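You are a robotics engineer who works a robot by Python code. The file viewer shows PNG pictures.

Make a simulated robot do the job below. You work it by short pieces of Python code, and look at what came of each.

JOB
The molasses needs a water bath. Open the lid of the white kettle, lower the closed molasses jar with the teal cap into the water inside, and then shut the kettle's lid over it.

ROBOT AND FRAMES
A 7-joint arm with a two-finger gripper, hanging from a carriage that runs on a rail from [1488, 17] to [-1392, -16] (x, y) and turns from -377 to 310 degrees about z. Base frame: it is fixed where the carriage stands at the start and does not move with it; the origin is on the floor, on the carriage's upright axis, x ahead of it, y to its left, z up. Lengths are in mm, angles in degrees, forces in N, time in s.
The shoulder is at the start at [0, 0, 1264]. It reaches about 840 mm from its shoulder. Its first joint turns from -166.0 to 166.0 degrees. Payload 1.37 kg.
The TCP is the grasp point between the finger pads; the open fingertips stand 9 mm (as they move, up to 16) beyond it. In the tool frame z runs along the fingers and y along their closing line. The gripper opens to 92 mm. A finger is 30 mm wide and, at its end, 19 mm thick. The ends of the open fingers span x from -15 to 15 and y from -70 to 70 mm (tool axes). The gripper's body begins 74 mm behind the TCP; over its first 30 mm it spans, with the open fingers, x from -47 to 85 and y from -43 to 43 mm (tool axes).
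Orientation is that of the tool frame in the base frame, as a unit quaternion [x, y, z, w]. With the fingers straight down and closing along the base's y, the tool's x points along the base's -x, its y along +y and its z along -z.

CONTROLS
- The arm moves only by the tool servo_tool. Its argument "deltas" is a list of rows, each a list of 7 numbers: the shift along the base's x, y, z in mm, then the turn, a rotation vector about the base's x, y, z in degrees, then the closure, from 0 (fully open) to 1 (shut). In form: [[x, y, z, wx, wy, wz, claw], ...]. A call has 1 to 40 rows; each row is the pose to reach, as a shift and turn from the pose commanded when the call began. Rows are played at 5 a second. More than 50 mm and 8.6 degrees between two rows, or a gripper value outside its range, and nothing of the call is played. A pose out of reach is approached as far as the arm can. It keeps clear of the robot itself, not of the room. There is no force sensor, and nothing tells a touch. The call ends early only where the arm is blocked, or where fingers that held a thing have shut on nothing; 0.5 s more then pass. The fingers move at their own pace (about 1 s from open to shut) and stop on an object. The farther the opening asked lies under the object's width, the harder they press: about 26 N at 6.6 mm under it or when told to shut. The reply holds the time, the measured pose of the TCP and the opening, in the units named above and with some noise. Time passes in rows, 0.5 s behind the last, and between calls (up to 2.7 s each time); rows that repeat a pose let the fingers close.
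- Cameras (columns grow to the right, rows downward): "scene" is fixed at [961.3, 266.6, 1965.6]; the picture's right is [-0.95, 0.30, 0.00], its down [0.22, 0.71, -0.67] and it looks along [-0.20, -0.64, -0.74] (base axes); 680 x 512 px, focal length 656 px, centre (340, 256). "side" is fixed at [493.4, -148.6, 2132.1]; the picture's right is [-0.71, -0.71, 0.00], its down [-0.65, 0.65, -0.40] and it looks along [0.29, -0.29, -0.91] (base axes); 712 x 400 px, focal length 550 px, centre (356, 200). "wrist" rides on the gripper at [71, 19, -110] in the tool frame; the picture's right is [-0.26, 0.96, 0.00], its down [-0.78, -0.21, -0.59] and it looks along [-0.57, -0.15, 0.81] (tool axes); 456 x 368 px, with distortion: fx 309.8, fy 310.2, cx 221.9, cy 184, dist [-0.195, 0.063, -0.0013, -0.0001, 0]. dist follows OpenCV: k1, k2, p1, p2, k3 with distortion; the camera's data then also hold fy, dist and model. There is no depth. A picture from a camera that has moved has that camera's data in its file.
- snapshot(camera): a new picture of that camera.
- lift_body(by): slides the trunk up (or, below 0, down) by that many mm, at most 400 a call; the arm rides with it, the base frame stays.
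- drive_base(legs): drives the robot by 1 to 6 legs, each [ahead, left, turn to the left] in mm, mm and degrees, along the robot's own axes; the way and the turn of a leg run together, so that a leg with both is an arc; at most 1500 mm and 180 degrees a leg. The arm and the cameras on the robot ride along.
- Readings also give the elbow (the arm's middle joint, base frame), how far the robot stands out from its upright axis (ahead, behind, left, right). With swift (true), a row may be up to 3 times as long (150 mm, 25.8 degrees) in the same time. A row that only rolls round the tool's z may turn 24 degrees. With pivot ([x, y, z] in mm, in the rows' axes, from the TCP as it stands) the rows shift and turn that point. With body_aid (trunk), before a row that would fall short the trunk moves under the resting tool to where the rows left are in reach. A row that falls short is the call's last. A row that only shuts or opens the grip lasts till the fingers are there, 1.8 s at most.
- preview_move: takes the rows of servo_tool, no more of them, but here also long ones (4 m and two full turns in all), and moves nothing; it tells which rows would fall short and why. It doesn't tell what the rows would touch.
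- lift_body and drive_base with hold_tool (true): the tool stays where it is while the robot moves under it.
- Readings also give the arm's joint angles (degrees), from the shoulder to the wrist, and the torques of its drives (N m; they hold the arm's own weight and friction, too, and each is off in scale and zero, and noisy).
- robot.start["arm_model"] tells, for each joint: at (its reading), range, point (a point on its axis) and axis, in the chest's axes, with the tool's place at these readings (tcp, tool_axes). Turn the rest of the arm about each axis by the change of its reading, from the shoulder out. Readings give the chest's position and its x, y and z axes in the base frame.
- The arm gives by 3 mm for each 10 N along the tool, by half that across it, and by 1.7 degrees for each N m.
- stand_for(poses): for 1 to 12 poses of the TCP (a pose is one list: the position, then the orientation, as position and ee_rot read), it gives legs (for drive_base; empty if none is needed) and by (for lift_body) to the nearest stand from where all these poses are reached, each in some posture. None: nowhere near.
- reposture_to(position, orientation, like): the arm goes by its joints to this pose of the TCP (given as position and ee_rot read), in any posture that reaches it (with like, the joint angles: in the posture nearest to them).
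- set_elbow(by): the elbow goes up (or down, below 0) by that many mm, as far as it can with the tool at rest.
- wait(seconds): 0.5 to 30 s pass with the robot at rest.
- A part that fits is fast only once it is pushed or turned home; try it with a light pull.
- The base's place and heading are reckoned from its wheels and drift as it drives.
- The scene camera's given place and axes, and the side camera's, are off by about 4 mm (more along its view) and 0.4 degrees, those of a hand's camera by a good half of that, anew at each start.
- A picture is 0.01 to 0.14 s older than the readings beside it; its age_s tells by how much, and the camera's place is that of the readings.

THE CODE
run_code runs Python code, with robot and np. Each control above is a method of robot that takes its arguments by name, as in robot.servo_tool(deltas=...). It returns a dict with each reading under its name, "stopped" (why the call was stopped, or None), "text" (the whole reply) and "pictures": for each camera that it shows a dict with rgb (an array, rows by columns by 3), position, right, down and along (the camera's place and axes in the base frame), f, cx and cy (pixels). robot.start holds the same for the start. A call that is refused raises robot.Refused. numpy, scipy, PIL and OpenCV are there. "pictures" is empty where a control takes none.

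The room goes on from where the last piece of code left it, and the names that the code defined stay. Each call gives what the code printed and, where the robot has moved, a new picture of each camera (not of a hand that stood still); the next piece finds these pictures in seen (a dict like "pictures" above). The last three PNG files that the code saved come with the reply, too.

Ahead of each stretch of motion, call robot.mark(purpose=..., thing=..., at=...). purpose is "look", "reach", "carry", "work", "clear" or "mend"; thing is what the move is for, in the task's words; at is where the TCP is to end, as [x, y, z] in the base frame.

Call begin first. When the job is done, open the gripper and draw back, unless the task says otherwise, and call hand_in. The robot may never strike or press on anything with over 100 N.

Request:
begin()

```text
The code runs in /workdir/runs/start0.
time_s: 0.0
position: [422.5, -34.2, 999.8]
ee_rot: [0.001, 1.0, 0.001, -0.001]
opening: 91.3
joint angles: [-3.6, -6.5, 91.9, 29.8, 0.0, -115.2, 3.6]
joint torques: [0.98, 12.05, 13.25, 6.43, -0.81, 0.07, -0.04]
elbow: [140.7, 9.4, 1130.7]
trunk travel left (down, up): [-382.0, 278.0]
robot x, y, heading: [-5.3, -1.2, 0.1]
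stands out: [469.0, 94.0, 94.0, 145.0]
chest position: [0.1, 0.3, 1263.5]
chest axes: [[1.0, 0.0, 0.0], [0.0, 1.0, 0.0], [0.0, 0.0, 1.0]]
at 0 s; pictures: scene, wrist, side
```

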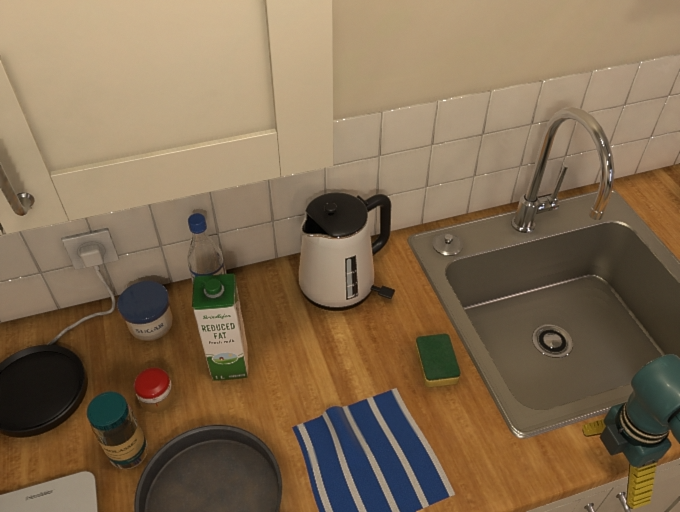

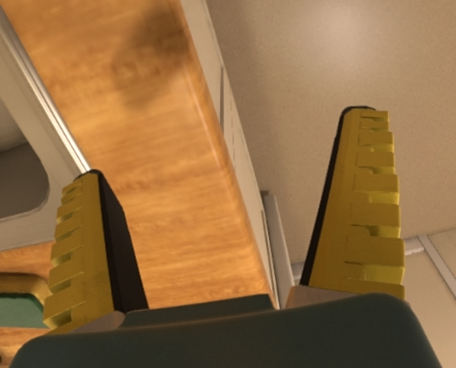

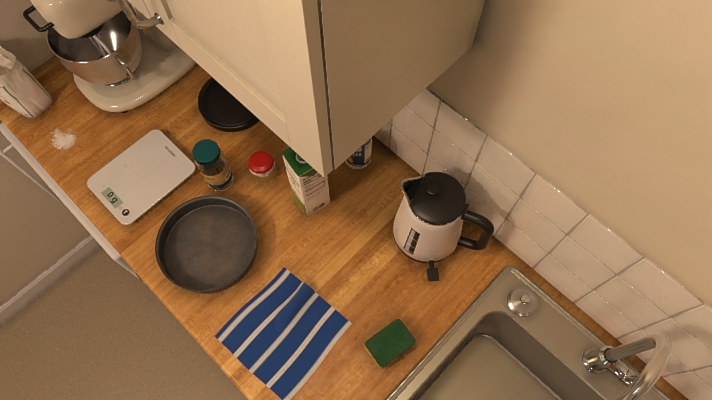

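```python
from PIL import Image
import cv2, json
print(robot.start.keys())
print(robot.start['arm_model'])
print(robot.start['text'])
P=robot.start['pictures']
for k,v in P.items():
    print(k,{a:b for a,b in v.items() if a!='rgb'})
def crop(p,box,s,name):
    im=Image.fromarray(p['rgb']).crop(box)
    im=im.resize((im.width*s,im.height*s),Image.BICUBIC); im.save(name)
crop(P['scene'],(280,175,410,325),7,'a.png')
crop(P['side'],(380,155,510,295),7,'b.png')
crop(P['scene'],(60,350,200,490),7,'c.png')
```

```text
dict_keys(['stopped', 'text', 'time_s', 'position', 'ee_rot', 'opening', 'joint angles', 'joint torques', 'elbow', 'trunk travel left (down, up)', 'robot x, y, heading', 'stands out', 'chest position', 'chest axes', 'pictures', 'arm_model'])
{'at': [-3.56, -6.53, 91.86, 29.84, 0.0, -115.17, 3.56], 'range': [[-164.0, 164.0], [-66.0, 124.0], [-26.0, 95.0], [2.0, 147.0], [-164.0, 164.0], [-115.0, 115.0], [-172.0, 172.0]], 'point': [[0.0, 0.0, 98.3], [0.0, 0.0, 0.0], [-17.7, -1.1, -154.8], [140.2, 8.7, -132.6], [239.3, 14.9, -124.7], [421.9, -34.3, -40.5], [421.9, -34.3, -110.5]], 'axis': [[0.0, 0.0, -1.0], [0.0621, -0.9981, 0.0], [0.0621, -0.9981, 0.0], [0.0621, -0.9981, 0.0], [0.9033, 0.0562, 0.4252], [0.062, -0.9981, 0.0001], [0.0, -0.0001, -1.0]], 'slides': [False, False, False, False, False, False, False], 'tcp': [421.9, -34.3, -263.5], 'tool_axes': [[-1.0, 0.0001, 0.0], [0.0001, 1.0, -0.0001], [0.0, -0.0001, -1.0]]}
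time_s: 0.0
position: [422.5, -34.2, 999.8]
ee_rot: [0.001, 1.0, 0.001, -0.001]
opening: 91.3
joint angles: [-3.6, -6.5, 91.9, 29.8, 0.0, -115.2, 3.6]
joint torques: [0.98, 12.05, 13.25, 6.43, -0.81, 0.07, -0.04]
elbow: [140.7, 9.4, 1130.7]
trunk travel left (down, up): [-382.0, 278.0]
robot x, y, heading: [-5.3, -1.2, 0.1]
stands out: [469.0, 94.0, 94.0, 145.0]
chest position: [0.1, 0.3, 1263.5]
chest axes: [[1.0, 0.0, 0.0], [0.0, 1.0, 0.0], [0.0, 0.0, 1.0]]
scene {'position': array([ 961.3,  266.6, 1965.6]), 'right': array([-0.9529,  0.3032,  0.    ]), 'down': array([ 0.2249,  0.7068, -0.6707]), 'along': array([-0.2033, -0.6391, -0.7417]), 'f': 655.8, 'cx': 340.0, 'cy': 256.0, 'age_s': 0.087}
wrist {'position': array([ 351.2,  -14.1, 1110. ]), 'right': array([ 0.2607,  0.9654, -0.002 ]), 'down': array([ 0.7797, -0.2093,  0.5901]), 'along': array([ 0.5693, -0.1554, -0.8073]), 'f': 309.8, 'cx': 221.9, 'cy': 184.0, 'fy': 310.2, 'dist': array([-1.95e-01,  6.30e-02, -1.30e-03, -1.00e-04,  0.00e+00]), 'model': 'radial', 'age_s': 0.026}
side {'position': array([ 493.4, -148.6, 2132.1]), 'right': array([-0.7055, -0.7087,  0.    ]), 'down': array([-0.6483,  0.6453, -0.4041]), 'along': array([ 0.2864, -0.2851, -0.9147]), 'f': 549.5, 'cx': 356.0, 'cy': 200.0, 'age_s': 0.069}
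at 0 s; pictures: a.png, b.png, c.png
```

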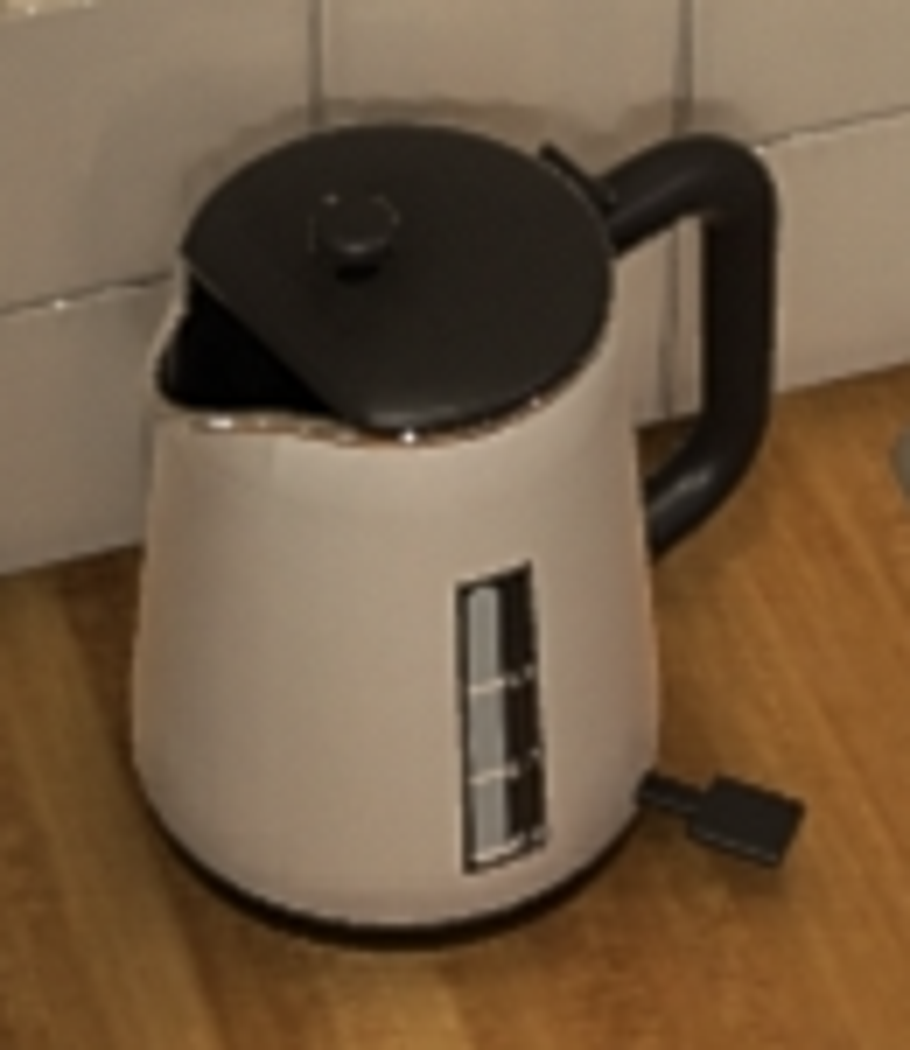

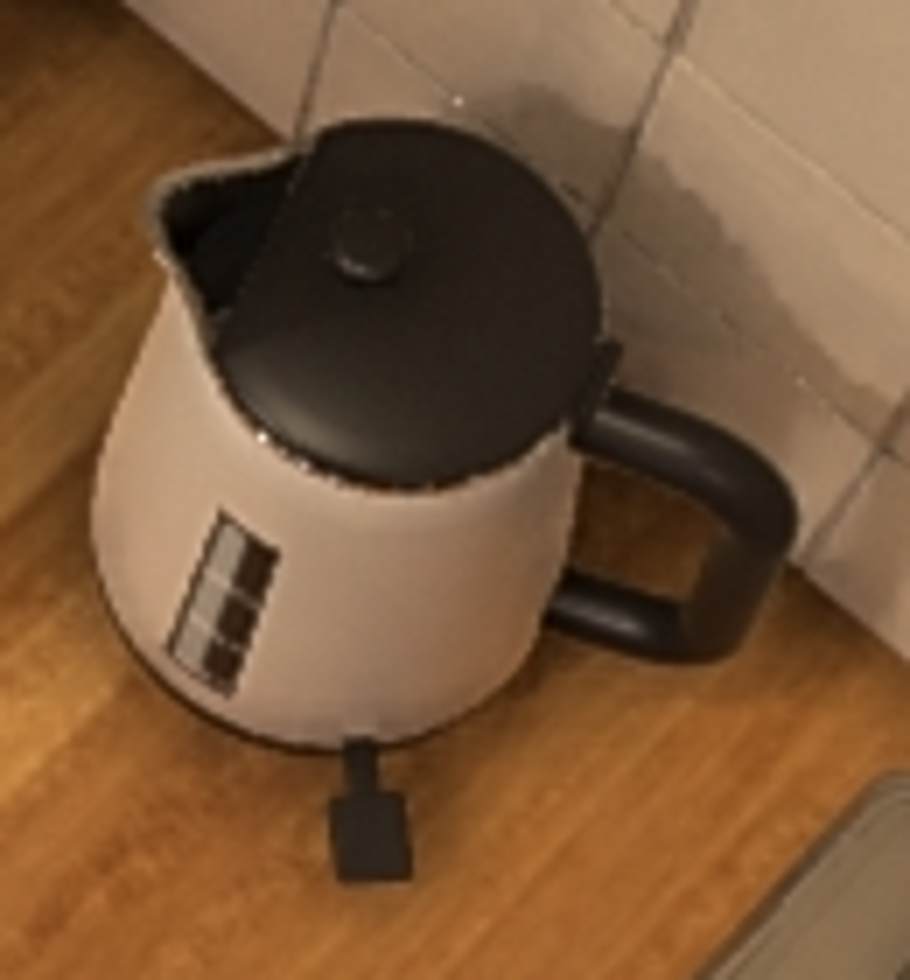

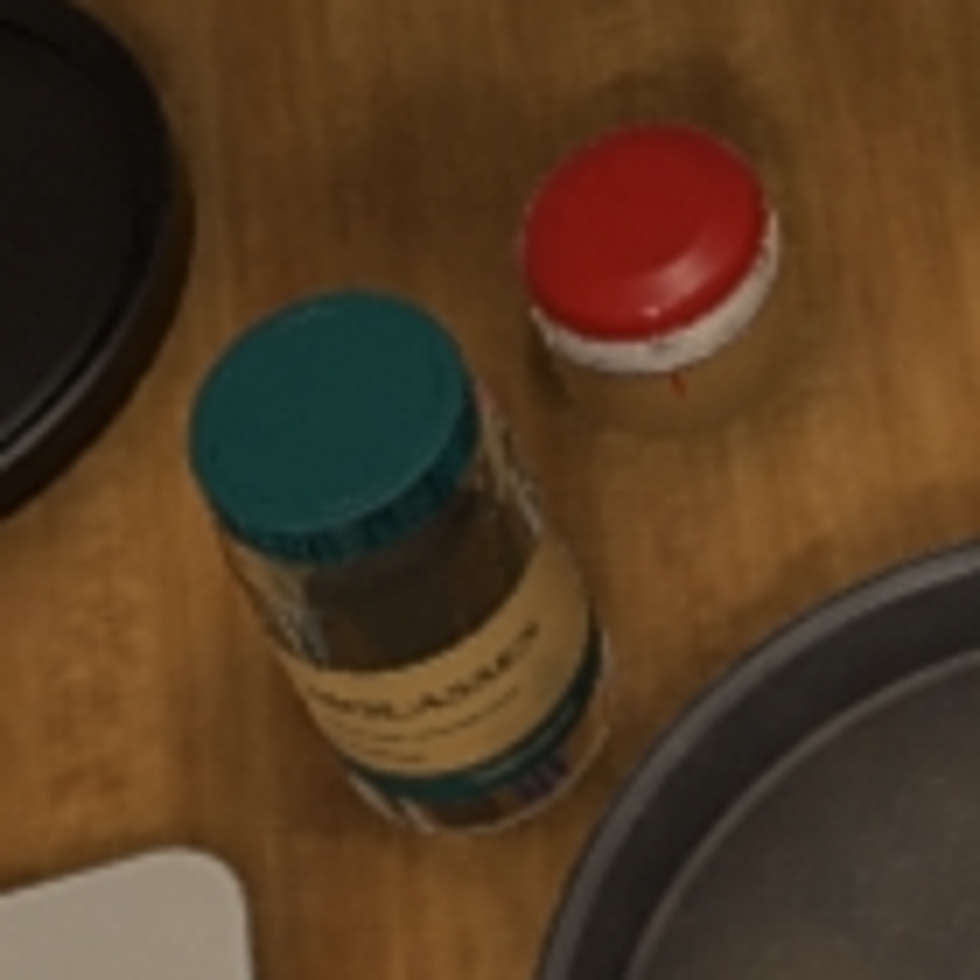

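```python
def ray(p,u,v):
    if 'dist' in p:
        K=np.array([[p['f'],0,p['cx']],[0,p['fy'],p['cy']],[0,0,1]])
        x,y=cv2.undistortPointsIter(np.array([[[u,v]]],float),K,np.array(p['dist']),None,None,(3,100,1e-9))[0,0]
    else:
        x=(u-p['cx'])/p['f'];y=(v-p['cy'])/p['f']
    d=x*np.array(p['right'])+y*np.array(p['down'])+np.array(p['along'])
    return np.array(p['position'],float),d/np.linalg.norm(d)
def proj(p,X):
    X=np.atleast_2d(X)-p['position']
    z=X@p['along'];x=X@p['right']/z;y=X@p['down']/z
    if 'dist' in p:
        k1,k2,p1,p2,k3=p['dist'];r2=x*x+y*y;f=1+k1*r2+k2*r2**2+k3*r2**3
        x,y=x*f+2*p1*x*y+p2*(r2+2*x*x),y*f+p1*(r2+2*y*y)+2*p2*x*y
    return np.c_[p['cx']+p['f']*x,p['cy']+p.get('fy',p['f'])*y]
def tri(*obs):
    A=np.zeros((3,3));b=np.zeros(3);R=[]
    for p,u,v in obs:
        o,d=ray(p,u,v);M=np.eye(3)-np.outer(d,d);A+=M;b+=M@o;R.append((o,M))
    X=np.linalg.solve(A,b)
    return X.round(1),[round(float(np.linalg.norm(M@(X-o))),1) for o,M in R]
def onz(p,u,v,z):
    o,d=ray(p,u,v);return (o+d*(z-o[2])/d[2]).round(1)
def avg(cam,n=8):
    L=[robot.snapshot(camera=cam)['pictures'][cam] for i in range(n)]
    p=dict(L[-1]);p['rgb']=np.mean([l['rgb'].astype(float) for l in L],0).round().astype(np.uint8);return p
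S=avg('scene');D=avg('side')
def crop(p,box,s,name,g=1.0,pts=None):
    a=p['rgb'].astype(float)/255
    a=(a**g*255).astype(np.uint8)
    im=Image.fromarray(a).crop(box)
    im=np.array(im.resize((im.width*s,im.height*s),Image.BICUBIC))
    if pts is not None:
        for u,v in proj(p,pts):
            cv2.circle(im,(int(round((u-box[0])*s)),int(round((v-box[1])*s))),1,(0,255,0),-1)
    Image.fromarray(im).save(name)
crop(S,(295,183,395,253),10,'a.png',.55)
crop(D,(395,163,500,243),10,'b.png',.55)
crop(D,(180,130,250,200),12,'c.png',.7)
print('knob',tri((S,280+355/7,175+222/7),(D,380+371/7,155+242/7)))
print('spout',tri((S,280+158/7,175+395/7),(D,380+152/7,155+195/7)))
print('hinge a',tri((S,280+547/7,175+150/7),(D,380+613/7,155+347/7)))
print('switch',tri((S,280+747/7,175+818/7),(D,380+371/7,155+835/7)))
print('cap',tri((S,60+330/7,350+410/7),(D,206,150.5)))
print('towel',tri((S,397,388.5),(D,351,322)),tri((S,293,427),(D,286,268)),tri((S,454,494),(D,283,404)))
print('sink',tri((S,409,237),(D,511,265)))
print('cabinet corner',tri((S,333,166),(D,327,177)))
print('milk cap',tri((S,213,287),(D,297,157)))
```

```text
knob (array([ 712.1, -585.9, 1124. ]), [4.5, 4.5])
spout (array([ 773.7, -561.9, 1100.6]), [4.1, 4.1])
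hinge a (array([ 645.3, -621.8, 1099.5]), [4.1, 4.1])
switch (array([ 615.3, -517.5,  916.8]), [4.7, 4.7])
cap (array([1155.2, -332.1, 1046.3]), [2.6, 2.6])
towel (array([ 672.1, -310.5,  897.7]), [6.1, 6.1]) (array([ 873.1, -295.1,  888.8]), [2.3, 2.3]) (array([652.9, -90.9, 903.2]), [2.2, 2.2])
sink (array([ 503.6, -670.7,  892.7]), [5.3, 5.3])
cabinet corner (array([ 772.1, -366.6, 1412.2]), [3.1, 3.1])
milk cap (array([ 953.3, -437.5, 1146.9]), [0.8, 0.8])
at 0 s; pictures: a.png, b.png, c.png
```

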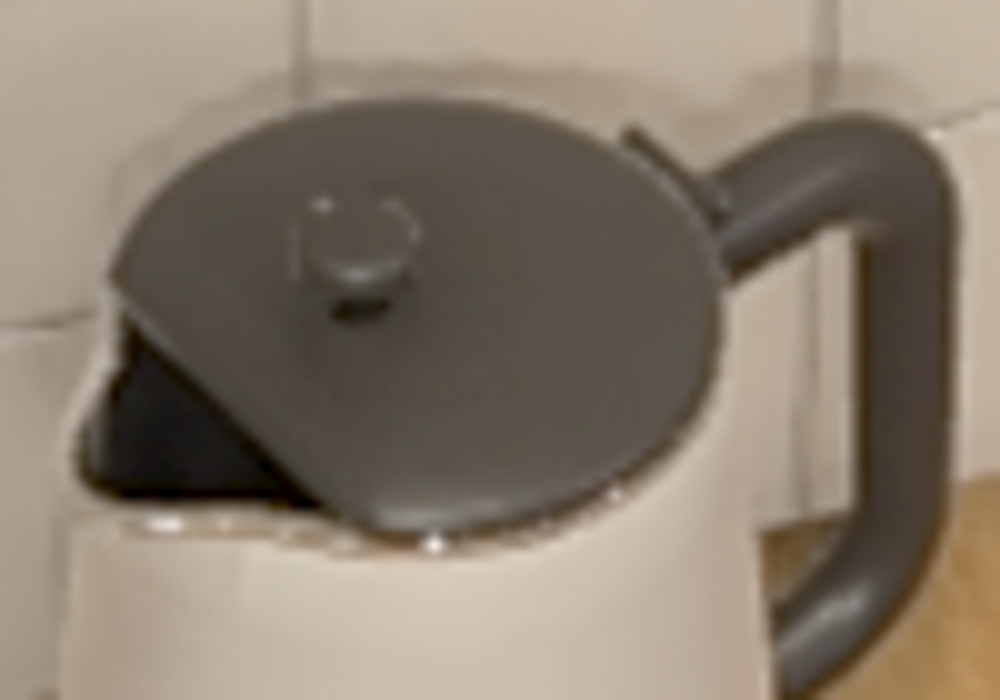

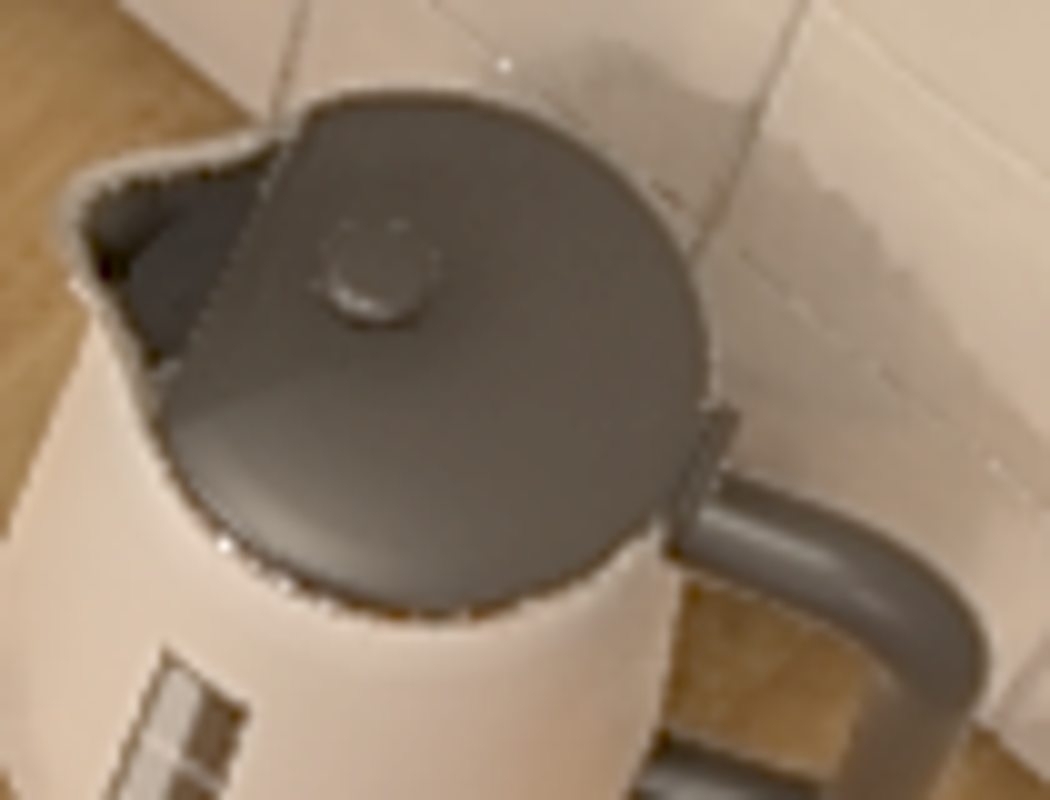

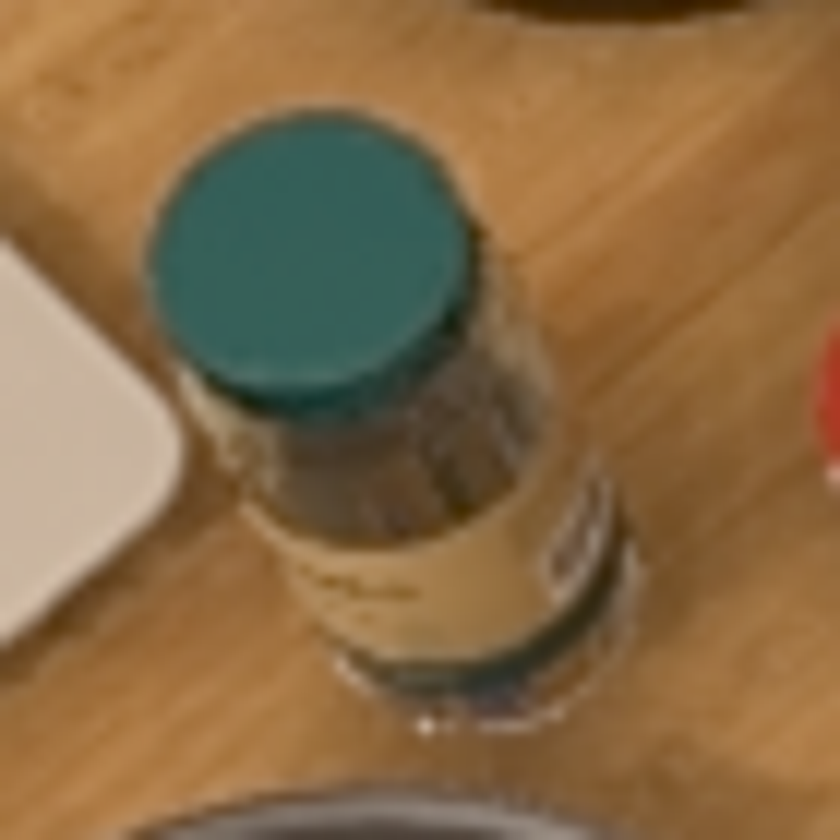

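```python
from scipy.optimize import least_squares
from scipy.spatial.transform import Rotation as Rot
def circ(p,pts,z):
    Q=np.array([onz(p,u,v,z) for u,v in pts])[:,:2]
    r=least_squares(lambda c:np.linalg.norm(Q-c[:2],axis=1)-c[2],[*Q.mean(0),40]);return r.x.round(1),np.abs(r.fun).max().round(1)
def px(pts,x0,y0,s): return [(x0+u/s,y0+v/s) for u,v in pts]
lS=px([(112,275),(160,195),(250,130),(400,98),(540,120),(650,180),(722,310),(690,410),(600,485),(500,525),(400,535)],295,183,10)
lD=px([(320,105),(410,90),(530,115),(640,190),(700,290),(712,380),(650,525),(560,585),(440,615),(320,595),(225,530),(165,430)],395,163,10)
for z in (1095,1100,1105): print(z,circ(S,lS,z),circ(D,lD,z))
cS=px([(192,430),(230,340),(340,290),(420,305),(468,380),(420,480),(300,532),(220,505)],60,350,7)
cD=px([(152,270),(200,160),(320,110),(420,150),(465,240),(410,340),(290,388),(190,350)],180,130,12)
for z in (1040,1046,1052): print(z,circ(S,cS,z),circ(D,cD,z))
bS=px([(350,780),(400,820),(480,830),(560,795),(607,720)],60,350,7)
bD=px([(340,665),(425,722),(500,730),(590,685),(638,590)],180,130,12)
for z in (890,900,910): print(z,circ(S,bS,z),circ(D,bD,z))
print('edge',[onz(S,*q,1103) for q in px([(115,285),(345,520)],295,183,10)],[onz(D,*q,1103) for q in px([(305,115),(162,410)],395,163,10)])
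print('hinge',[onz(S,*q,1100) for q in px([(630,133),(725,215)],295,183,10)],[onz(D,*q,1100) for q in px([(725,410),(675,545)],395,163,10)])
print('handle',tri((S,295+90,183+17),(D,395+93.5,163+64)))
print('wall',[onz(S,*q,897) for q in [(0,321),(270,260),(400,230),(660,168)]],[onz(D,*q,897) for q in [(378,138),(500,243),(620,345)]])
print('faucet base',tri((S,523,226),(D,594,360)),'spout',tri((S,596,214),(D,632,400)), 'top',tri((S,570,113),(D,660,342)))
print('cab',onz(S,0,234,1412),onz(D,160,30,1412),onz(D,473,45,1412))
crop(S,(560,340,680,512),6,'a.png',.7)
crop(S,(0,0,680,512),2,'b.png',.8)
crop(D,(0,0,712,400),2,'c.png',.8)
```

```text
1095 (array([ 696.9, -588.3,   58.8]), np.float64(0.7)) (array([ 702.9, -595. ,   59.1]), np.float64(1.3))
1100 (array([ 698.4, -583.4,   58.4]), np.float64(0.7)) (array([ 701.9, -592.9,   58.8]), np.float64(1.3))
1105 (array([ 699.9, -578.5,   58.1]), np.float64(0.7)) (array([ 700.9, -590.7,   58.5]), np.float64(1.3))
1040 (array([1154.8, -334.6,   30.4]), np.float64(1.0)) (array([1161.9, -333.9,   29.3]), np.float64(0.8))
1046 (array([1153.5, -330.7,   30.2]), np.float64(1.0)) (array([1158.3, -332.9,   29.2]), np.float64(0.8))
1052 (array([1152.2, -326.8,   30. ]), np.float64(1.0)) (array([1154.5, -331.8,   29. ]), np.float64(0.8))
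890 (array([1156.6, -335.7,   33.2]), np.float64(0.9)) (array([1163.7, -334.4,   32.7]), np.float64(0.8))
900 (array([1154.8, -330.2,   33. ]), np.float64(0.8)) (array([1158.3, -333. ,   32.4]), np.float64(0.8))
910 (array([1153. , -324.6,   32.6]), np.float64(0.9)) (array([1152.9, -331.4,   32.2]), np.float64(0.8))
edge [array([ 750.8, -603.9, 1103. ]), array([ 727.5, -531.8, 1103. ])] [array([ 754.4, -613.4, 1103. ]), array([ 729.8, -542.9, 1103. ])]
hinge [array([ 643.5, -617.4, 1100. ]), array([ 633.5, -590. , 1100. ])] [array([ 649.2, -625.7, 1100. ]), array([ 637. , -595.8, 1100. ])]
handle (array([ 586.2, -627.9, 1068.1]), [4.6, 4.6])
wall [array([1375.2, -693.7,  897. ]), array([ 817.7, -689.3,  897. ]), array([ 513.9, -688.8,  897. ]), array([-184. , -694.3,  897. ])] [array([ 964.2, -697.6,  897. ]), array([ 559.7, -697.2,  897. ]), array([ 223. , -699.2,  897. ])]
faucet base (array([ 237.8, -630.4,  886.4]), [7.4, 7.4]) spout (array([ 144.5, -562.4,  978.4]), [32.9, 32.9]) top (array([ 246.9, -588.2, 1234.5]), [12.1, 12.1])
cab [1179.3 -364.6 1412. ] [1166.9 -360.1 1412. ] [ 780.3 -704.4 1412. ]
at 0 s; pictures: a.png, b.png, c.png
```

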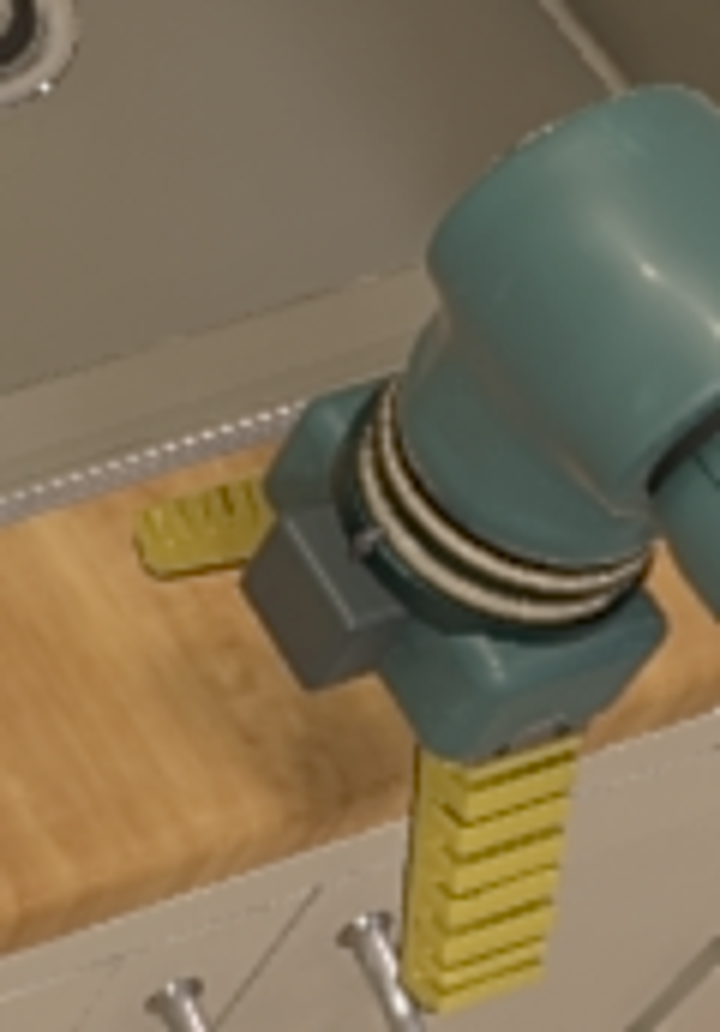

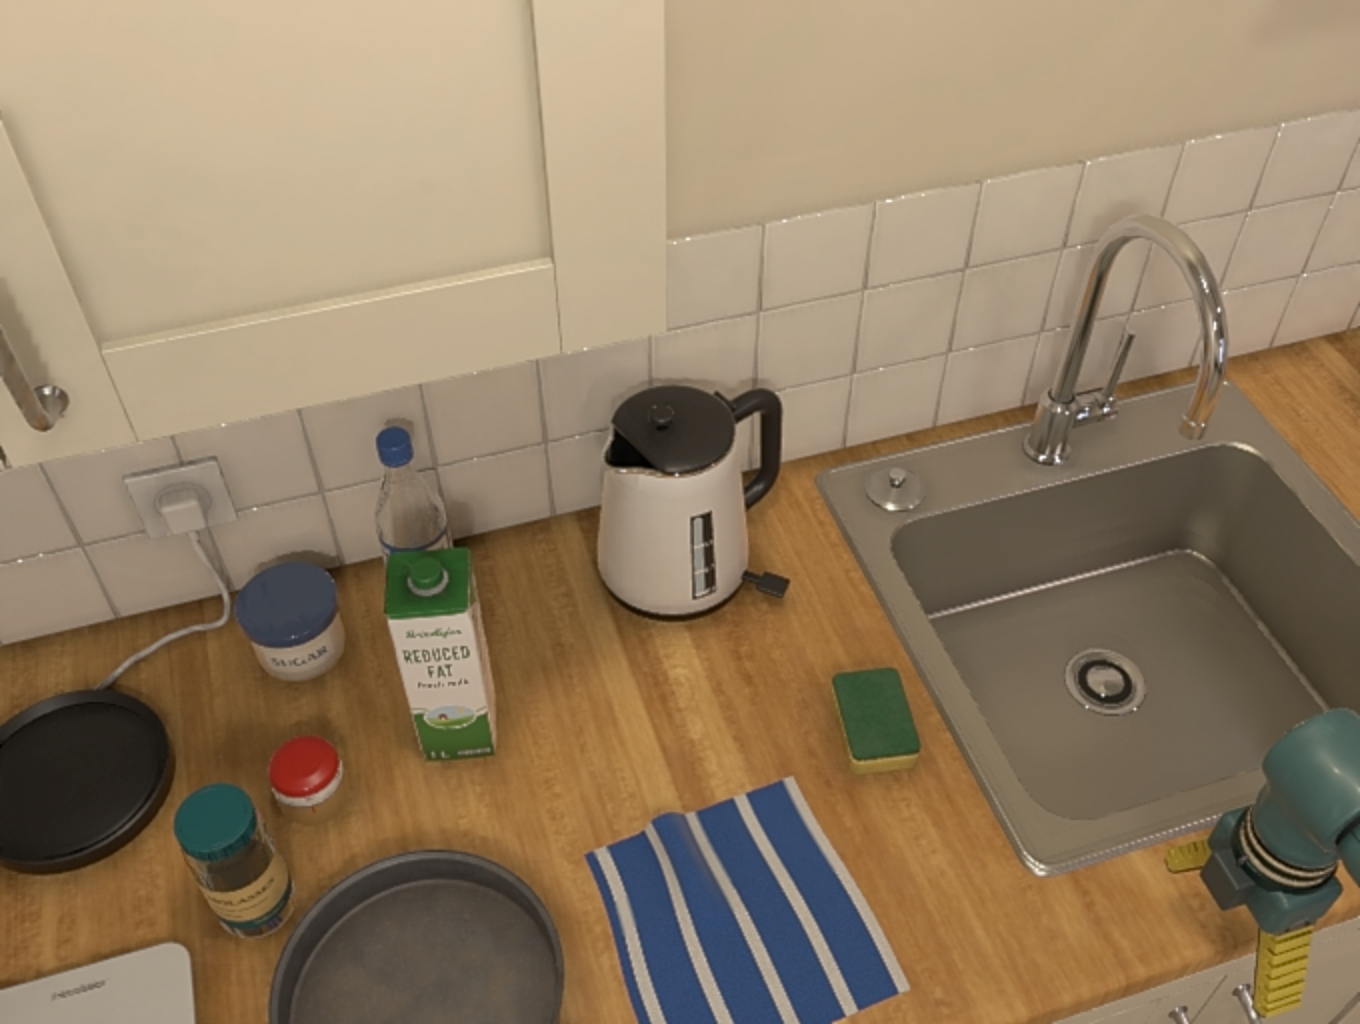

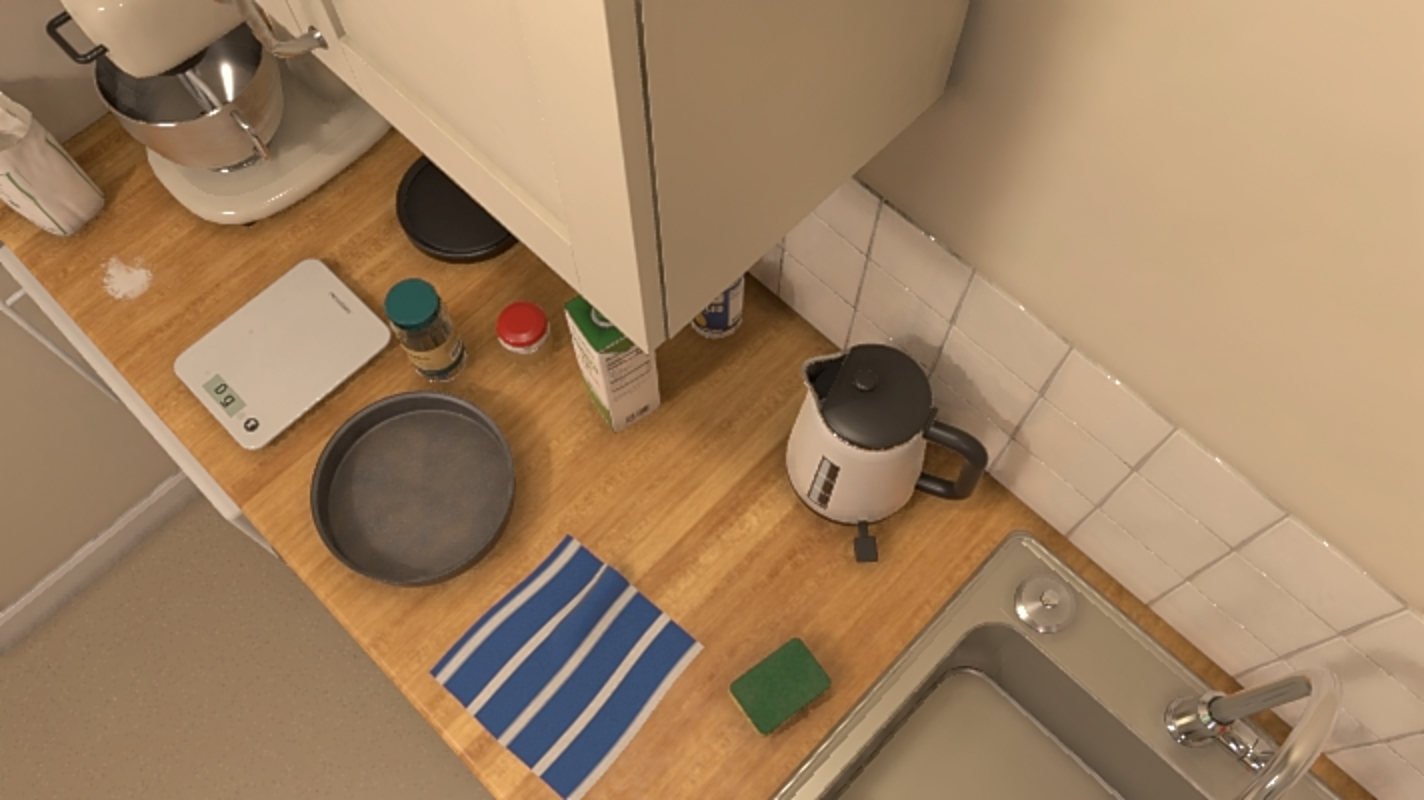

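```python
from scipy.spatial.transform import Slerp, RotationSpline
from scipy.interpolate import CubicSpline, PchipInterpolator
np.set_printoptions(suppress=True,precision=2,linewidth=150)
AM=robot.start['arm_model']
def fk(q):
    R=np.eye(3);t=np.zeros(3);pts=[]
    for i in range(7):
        p=np.array(AM['point'][i]);ax=np.array(AM['axis'][i])
        pts.append(R@p+t)
        Ri=Rot.from_rotvec(ax*np.radians(q[i]-AM['at'][i])).as_matrix()
        t=t+R@(p-Ri@p);R=R@Ri
    return R@np.array(AM['tcp'])+t,R@np.array(AM['tool_axes']).T,np.array(pts)
Z=np.array([0,0,1.])
def rv(ax,deg): return Rot.from_rotvec(np.array(ax,float)/np.linalg.norm(ax)*np.radians(deg))
def frame(z,x):
    z=np.array(z,float);z/=np.linalg.norm(z);x=np.array(x,float);x=x-z*(x@z);x/=np.linalg.norm(x)
    return Rot.from_matrix(np.c_[x,np.cross(z,x),z])
az=np.radians(19.5);U=np.array([np.cos(az),np.sin(az),0]);A=np.array([-np.sin(az),np.cos(az),0])
H=np.array([641,-609,1100.]);K=np.array([712,-585,1120.])
def grip_R(t): t=np.radians(t);return frame(-(Z*np.cos(t)+A*np.sin(t)),A)
for tilt in (24,28):
    R0=grip_R(tilt);T0=K-R0.apply([0,0,9])
    poses=[]
    for th in (0,30,60,90,100,110):
        r=rv(A,-th);T=H+r.apply(T0-H);R=r*R0;W=T-R.apply([0,0,223])
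        print(tilt,th,T,W,np.linalg.norm(W-[470,5,1200]).round(),np.linalg.norm(W-[450,5,1264]).round())
        poses.append([*T,*R.as_quat()])
    print(robot.stand_for(poses=poses)['text'])
r=robot.snapshot(camera='wrist');print(r['text'])
W0=avg('wrist');crop(W0,(0,0,456,368),3,'a.png',.8)
```

```text
24 0 [ 710.78 -581.55 1128.22] [ 680.5  -496.05 1331.94] 559.0 556.0
24 30 [ 688.01 -589.61 1161.91] [ 561.72 -538.11 1338.34] 568.0 559.0
24 60 [ 652.42 -602.22 1179.01] [ 455.83 -575.61 1280.87] 586.0 581.0
24 90 [ 613.53 -615.99 1174.94] [ 391.22 -598.49 1174.94] 609.0 613.0
24 100 [ 601.67 -620.19 1168.9 ] [ 382.28 -601.66 1133.52] 617.0 624.0
24 110 [ 590.98 -623.97 1160.77] [ 380.25 -602.38 1091.09] 624.0 635.0
legs: None
by: None
28 0 [ 710.59 -581.02 1127.95] [ 675.64 -482.33 1324.84] 543.0 540.0
28 30 [ 687.95 -589.03 1161.67] [ 560.21 -523.21 1332.19] 552.0 544.0
28 60 [ 652.46 -601.6  1178.87] [ 456.77 -559.84 1277.32] 570.0 565.0
28 90 [ 613.61 -615.36 1174.94] [ 393.05 -582.4  1174.94] 593.0 597.0
28 100 [ 601.74 -619.56 1168.95] [ 384.01 -585.6  1134.76] 600.0 608.0
28 110 [ 591.03 -623.35 1160.86] [ 381.68 -586.43 1093.52] 607.0 619.0
legs: None
by: None
taken
at 0 s; pictures: scene, wrist, side, a.png
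```

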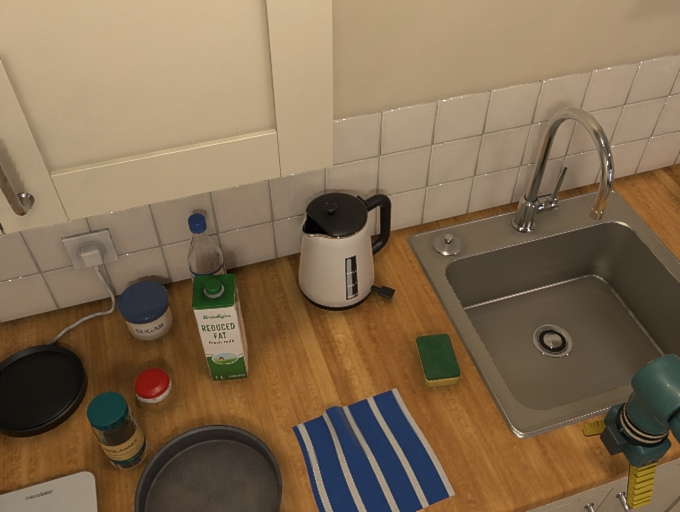

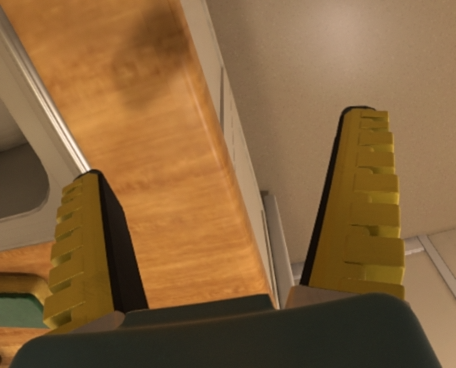

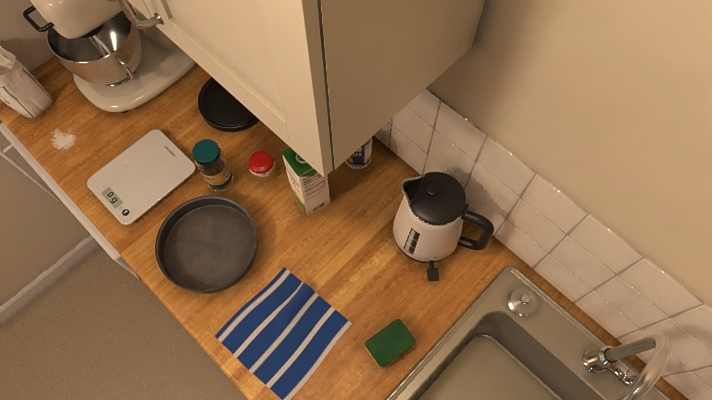

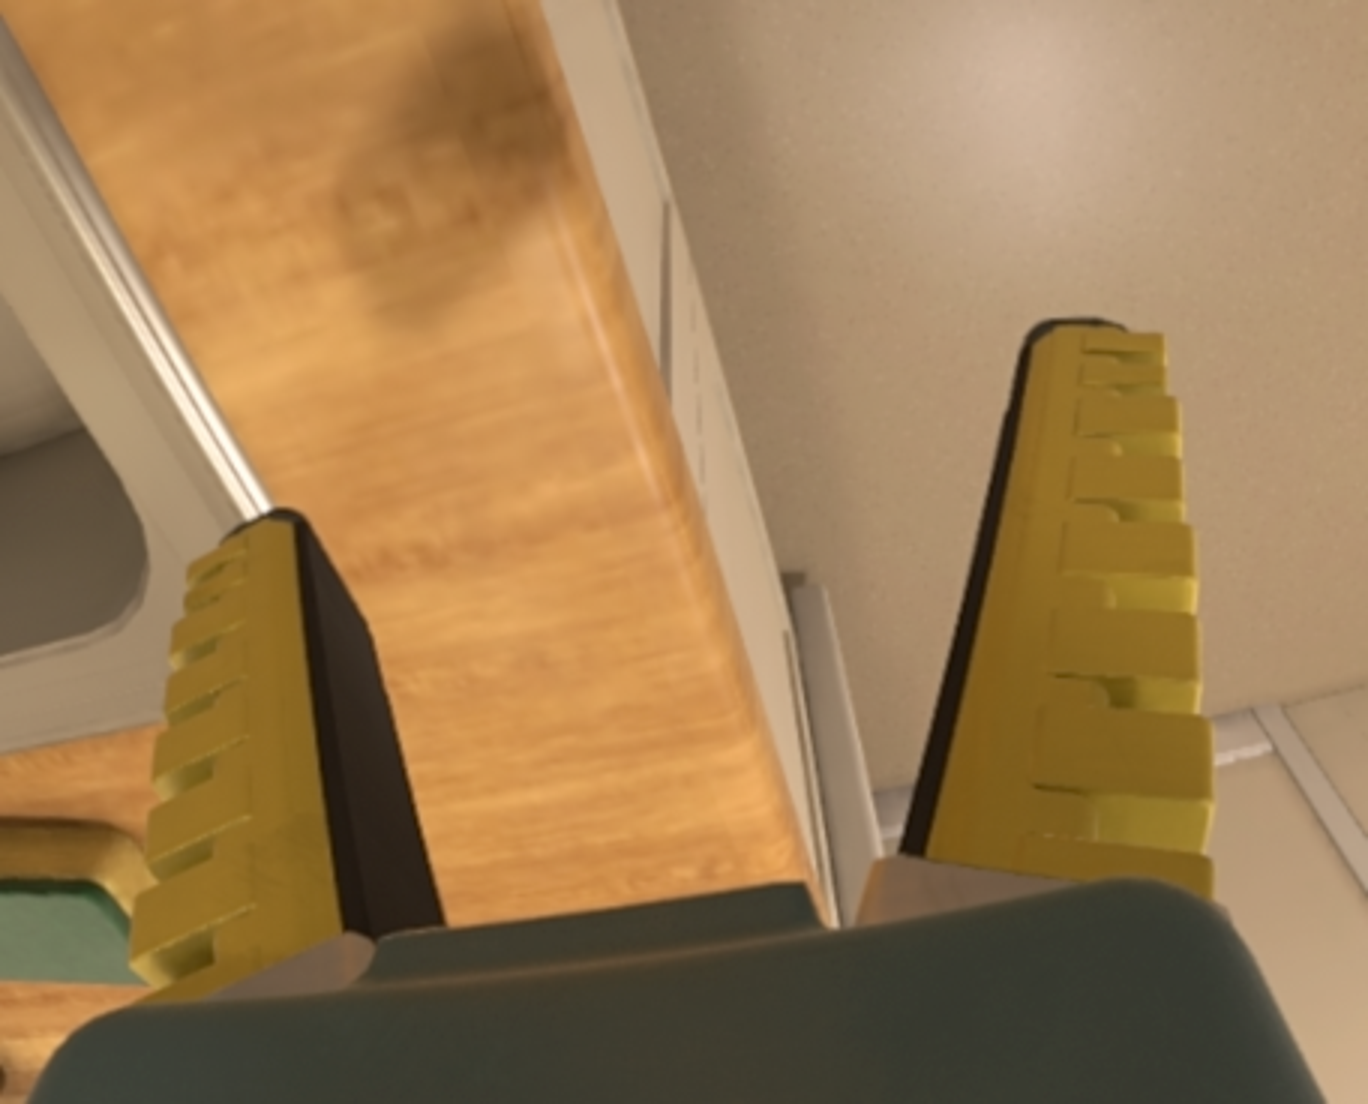

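```python
LO=np.array(AM['range'])[:,0];HI=np.array(AM['range'])[:,1]
def ik(T,R,chest,q0):
    Rm=R.as_matrix();q0=np.clip(q0,LO+.01,HI-.01)
    def f(q):
        t,M,_=fk(q);return np.r_[t+chest-T,Rot.from_matrix(M@Rm.T).as_rotvec()*300,(q-q0)*.01]
    r=least_squares(f,q0,bounds=(LO,HI));return r.x,np.linalg.norm(r.fun[:6])
for tilt in (28,32,36,42):
    R0=grip_R(tilt);T0=K-R0.apply([0,0,9]);q=np.array([60,60,20,40,0,-90,0.])
    poses=[]
    for th in (0,30,60,90,100,110):
        r=rv(A,-th);T=H+r.apply(T0-H);R=r*R0
        q,e=ik(T,R,np.array([450,5,1264.]),q);print(tilt,th,q.round(),round(e,1))
        poses.append([*T,*R.as_quat()])
    print([robot.stand_for(poses=p)['text'] for p in (poses,poses[:5],poses[:1],poses[4:5])])
print(robot.stand_for(poses=[[700,-590,z,*frame(-Z,A).as_quat()] for z in (1050,1250)])['text'])
print(robot.stand_for(poses=[[700,-590,z,*frame(-Z,A).as_quat()] for z in (1050,)])['text'])
Rs=Rot.from_quat(robot.start['ee_rot']);Ts=np.array(robot.start['position'])
def toolcam(p,T,R):
    q=dict(p);Ri=R.inv();q['position']=Ri.apply(p['position']-T)
    for k in('right','down','along'):q[k]=Ri.apply(p[k])
    return q
WT=toolcam(P['wrist'],Ts,Rs);print(WT['position'])
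def onx(p,u,v,x):
    o,d=ray(p,u,v);return (o+d*(x-o[0])/d[0]).round(1)
for q in [(295,515),(245,535),(190,565),(170,625),(150,760),(130,920),(345,930),(1025,345),(1050,320),(1163,335),(1178,400),(1195,615),(1212,720),(900,850)]:
    print(q,onx(WT,q[0]/3,q[1]/3,14))
print(onx(WT,372/3,632/3,-13),onx(WT,443/3,920/3,-13))
```

```text
28 0 [ 59.  52.  26.  48.  -6. -99.  10.] 0.0
28 30 [  73.   51.   31.   51.   28. -101.   19.] 0.0
28 60 [ 86.  50.  29.  48.  60. -94.  25.] 0.0
28 90 [ 95.  53.  19.  40.  89. -87.  22.] 0.0
28 100 [ 97.  57.  12.  35.  98. -86.  18.] 0.0
28 110 [ 98.  66.  -1.  30. 107. -87.  13.] 0.0
['legs: None\nby: None', 'legs: None\nby: None', 'legs: [[613.1, 7.2, 0.0]]\nby: 0.0', 'legs: None\nby: None']
32 0 [ 58.  48.  28.  53.  -6. -97.   9.] 0.0
32 30 [ 72.  47.  32.  56.  26. -99.  20.] 0.0
32 60 [ 86.  45.  31.  54.  58. -92.  27.] 0.0
32 90 [ 95.  46.  23.  47.  87. -83.  26.] 0.0
32 100 [ 97.  48.  18.  44.  96. -82.  24.] 0.0
32 110 [ 98.  50.  13.  39. 105. -81.  21.] 0.0
['legs: [[454.3, 5.3, 0.0]]\nby: -100.0', 'legs: [[370.5, 4.4, 0.0]]\nby: 0.0', 'legs: [[533.7, 6.3, 0.0]]\nby: 0.0', 'legs: [[313.2, 3.7, 0.0]]\nby: -100.0']
36 0 [ 58.  44.  29.  58.  -7. -95.   9.] 0.0
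36 30 [ 72.  43.  33.  61.  25. -97.  21.] 0.0
36 60 [ 85.  41.  32.  60.  56. -89.  30.] 0.0
36 90 [ 94.  41.  25.  54.  84. -80.  30.] 0.0
36 100 [ 96.  41.  22.  51.  93. -77.  29.] 0.0
36 110 [ 98.  42.  18.  48. 103. -75.  27.] 0.0
['legs: [[454.3, 5.3, 0.0]]\nby: 0.0', 'legs: [[454.3, 5.3, 0.0]]\nby: 0.0', 'legs: [[513.5, 6.0, 0.0]]\nby: 0.0', 'legs: [[313.2, 3.7, 0.0]]\nby: -100.0']
42 0 [ 58.  38.  30.  64.  -9. -91.   9.] 0.0
42 30 [ 71.  37.  34.  68.  22. -93.  22.] 0.0
42 60 [ 84.  35.  33.  67.  52. -85.  33.] 0.0
42 90 [ 93.  34.  27.  63.  79. -74.  36.] 0.0
42 100 [ 95.  34.  24.  61.  88. -71.  35.] 0.0
42 110 [ 97.  34.  21.  58.  97. -68.  34.] 0.0
['legs: [[438.5, 5.2, 0.0]]\nby: 0.0', 'legs: [[438.5, 5.2, 0.0]]\nby: 0.0', 'legs: [[438.5, 5.2, 0.0]]\nby: 0.0', 'legs: [[313.2, 3.7, 0.0]]\nby: -100.0']
legs: None
by: None
legs: None
by: None
[  71.56   20.18 -110.02]
(295, 515) [ 14.  -52.3   0.2]
(245, 535) [ 14.  -60.3  -2. ]
(190, 565) [ 14.  -68.1  -6.8]
(170, 625) [ 14.  -64.3 -21.4]
(150, 760) [ 14.  -54.3 -47.1]
(130, 920) [ 14.  -46.2 -68.1]
(345, 930) [ 14.  -22.2 -71.1]
(1025, 345) [14.  52.7 -0.3]
(1050, 320) [14.  58.1  5.3]
(1163, 335) [14.  69.4 -5.4]
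(1178, 400) [ 14.   64.1 -20.9]
(1195, 615) [ 14.   50.8 -54. ]
(1212, 720) [ 14.   47.2 -65.2]
(900, 850) [ 14.   22.  -70.8]
[-13.  -53.7   4.4] [-13.  -29.1 -52.9]
at 0 s; pictures: scene, wrist, side
```

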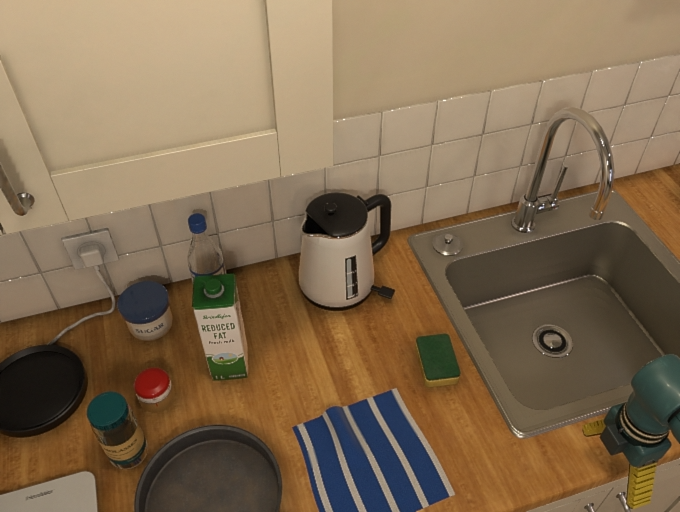

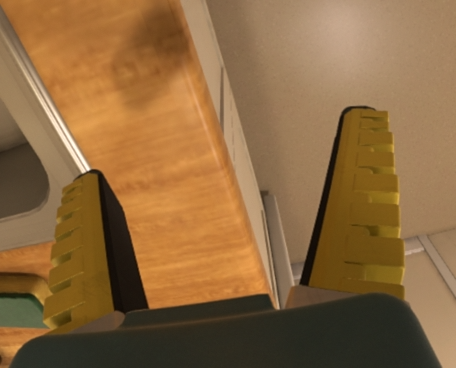

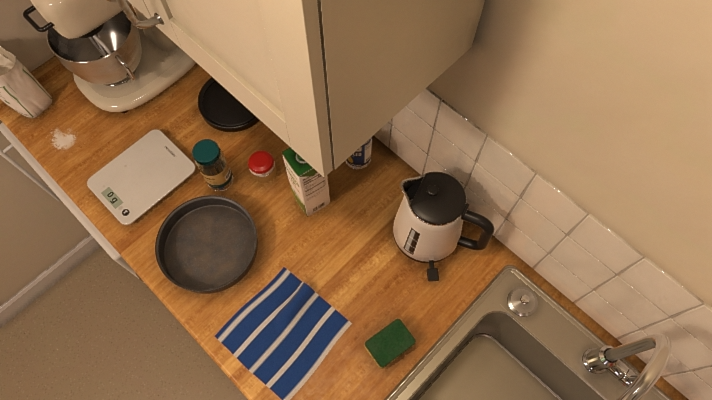

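```python
for x in (570,585,595,605,612,620):
    print(x,robot.preview_move(deltas=[[x-422.5,34,40,0,0,0,0]])['text'])
for t in (0,3,6,9,12):
    print(t,robot.stand_for(poses=[[700,-590,1050,*grip_R(t).as_quat()]])['text'])
```

```text
570 every row is in reach
585 every row is in reach
595 every row is in reach
605 every row is in reach
612 every row is in reach
620 would fall short: row 1 (row 1: the arm is stretched; short by 11.0 mm and 0.0 degrees; no clear posture reaches the last pose from here; it does with the tool turned by [0.0, -15.0, 0.0] degrees about the base axes; with body_aid the robot looks for a place from which the rows are in reach)
0 legs: None
by: None
3 legs: [[663.4, 7.8, 0.0]]
by: 0.0
6 legs: [[613.1, 7.2, 0.0]]
by: 0.0
9 legs: [[613.1, 7.2, 0.0]]
by: 0.0
12 legs: [[613.1, 7.2, 0.0]]
by: 0.0
at 0 s; pictures: scene, wrist, side
```

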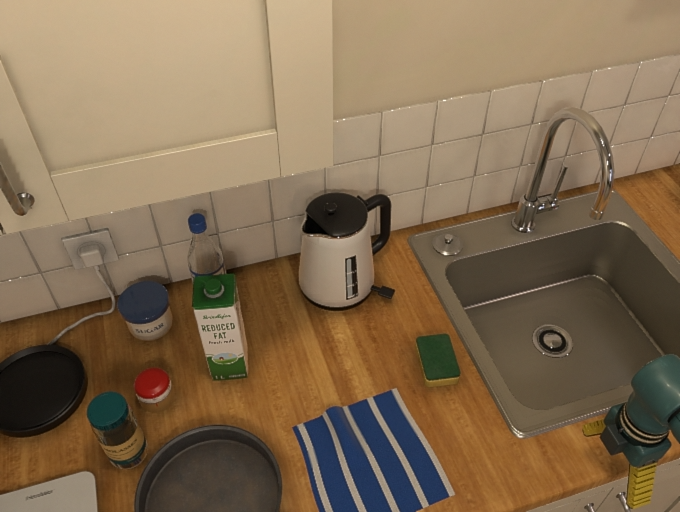

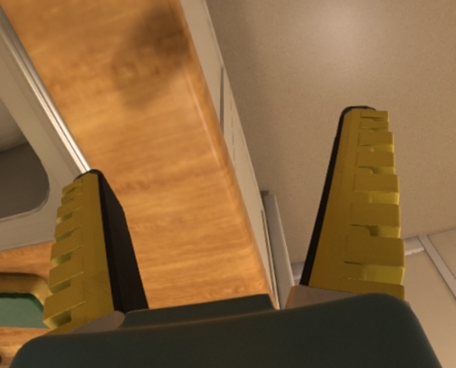

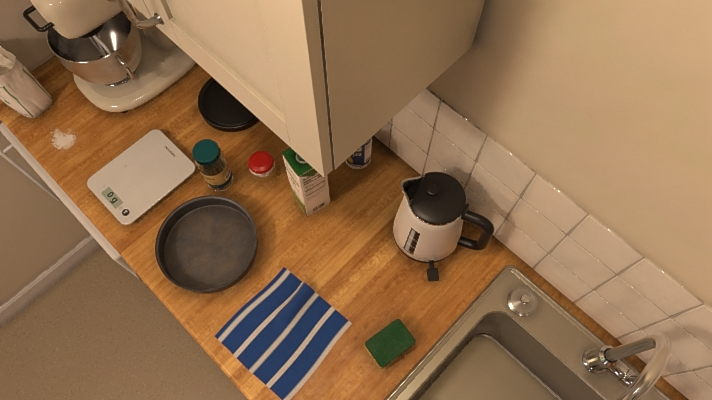

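```python
st={}
def sync(r):
    st['T']=np.array(r['position'],float);st['R']=Rot.from_quat(r['ee_rot']);st['r']=r
def rows_for(poses):
    return [[*(T-st['T']),*np.degrees((R*st['R'].inv()).as_rotvec()),float(c)] for T,R,c in poses]
def play(poses,**kw):
    rows=[[float(x) for x in r] for r in rows_for(poses)]
    r=robot.servo_tool(deltas=rows,**kw);st['r']=r
    st['T'],st['R'],st['c']=poses[-1];st['T']=np.array(st['T'],float)
    print(r['text']);print('stopped',r['stopped'],'err',np.array(r['position'])-st['T'],np.degrees((Rot.from_quat(r['ee_rot'])*st['R'].inv()).as_rotvec()))
    return r
def path(wps,v=35,w=6.5,nmin=3):
    # smooth path through (T,R,c), eased
    wps=[(st['T'],st['R'],st['c'])]+[(np.array(T,float),R,c) for T,R,c in wps]
    d=[max(np.linalg.norm(b[0]-a[0])/v,np.degrees((b[1]*a[1].inv()).magnitude())/w,.3) for a,b in zip(wps,wps[1:])]
    s=np.r_[0,np.cumsum(d)]
    fT=PchipInterpolator(s,np.array([x[0] for x in wps]));fc=PchipInterpolator(s,[x[2] for x in wps])
    fR=PchipInterpolator(s,np.array([(x[1]*wps[0][1].inv()).as_rotvec() for x in wps]))
    n=max(nmin,int(np.ceil(s[-1]))+2)
    sp=np.minimum(1,np.minimum(np.arange(1,n+1),np.arange(n,0,-1))/3);ss=np.cumsum(sp)/sp.sum()*s[-1]
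    return [(fT(x),Rot.from_rotvec(fR(x))*wps[0][1],float(np.clip(fc(x),0,1))) for x in ss]
def prev(poses,**kw): print(robot.preview_move(deltas=[[float(x) for x in r] for r in rows_for(poses)],**kw)['text'])
def cl(mm): return 1-mm/92
R0=grip_R(32);Tpre=K-R0.apply([0,0,110])
robot.mark(purpose='reach',thing="kettle's lid",at=Tpre.tolist())
r=robot.drive_base(legs=[[445,5.2,0]]);print(r['text']);sync(r);st['c']=0
pp=path([([810,-270,1170],Slerp([0,1],Rot.concatenate([st['R'],R0]))(.55),.25),(Tpre,R0,cl(48))])
prev(pp);print(len(pp))
```

```text
time_s: 2.9
position: [876.5, -33.4, 999.3]
ee_rot: [0.005, 1.0, 0.001, 0.0]
opening: 91.3
joint angles: [-3.6, -6.5, 91.9, 29.8, 0.0, -115.2, 3.6]
joint torques: [0.87, 11.92, 13.54, 6.67, -0.84, 0.11, -0.02]
elbow: [596.6, 13.0, 1132.2]
trunk travel left (down, up): [-382.0, 278.0]
robot x, y, heading: [453.8, 6.6, -1.0]
stands out: [469.0, 94.0, 94.0, 145.0]
chest position: [454.9, 6.1, 1264.6]
chest axes: [[0.9999, -0.0101, 0.0], [0.0101, 0.9999, -0.0001], [0.0, 0.0001, 1.0]]
would fall short: row 2, 3, 4, 5, 6, 7, 8, 9, 10, 11, 12, 13, 14, 15, 16, 17, 18, 19 (row 2: joint 3, 6 at its end (1 is at the shoulder); short by 19.0 mm and 3.0 degrees; another posture of the arm reaches the last pose; with body_aid the robot looks for a place from which the rows are in reach)
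19
at 3 s; pictures: scene, wrist, side
```

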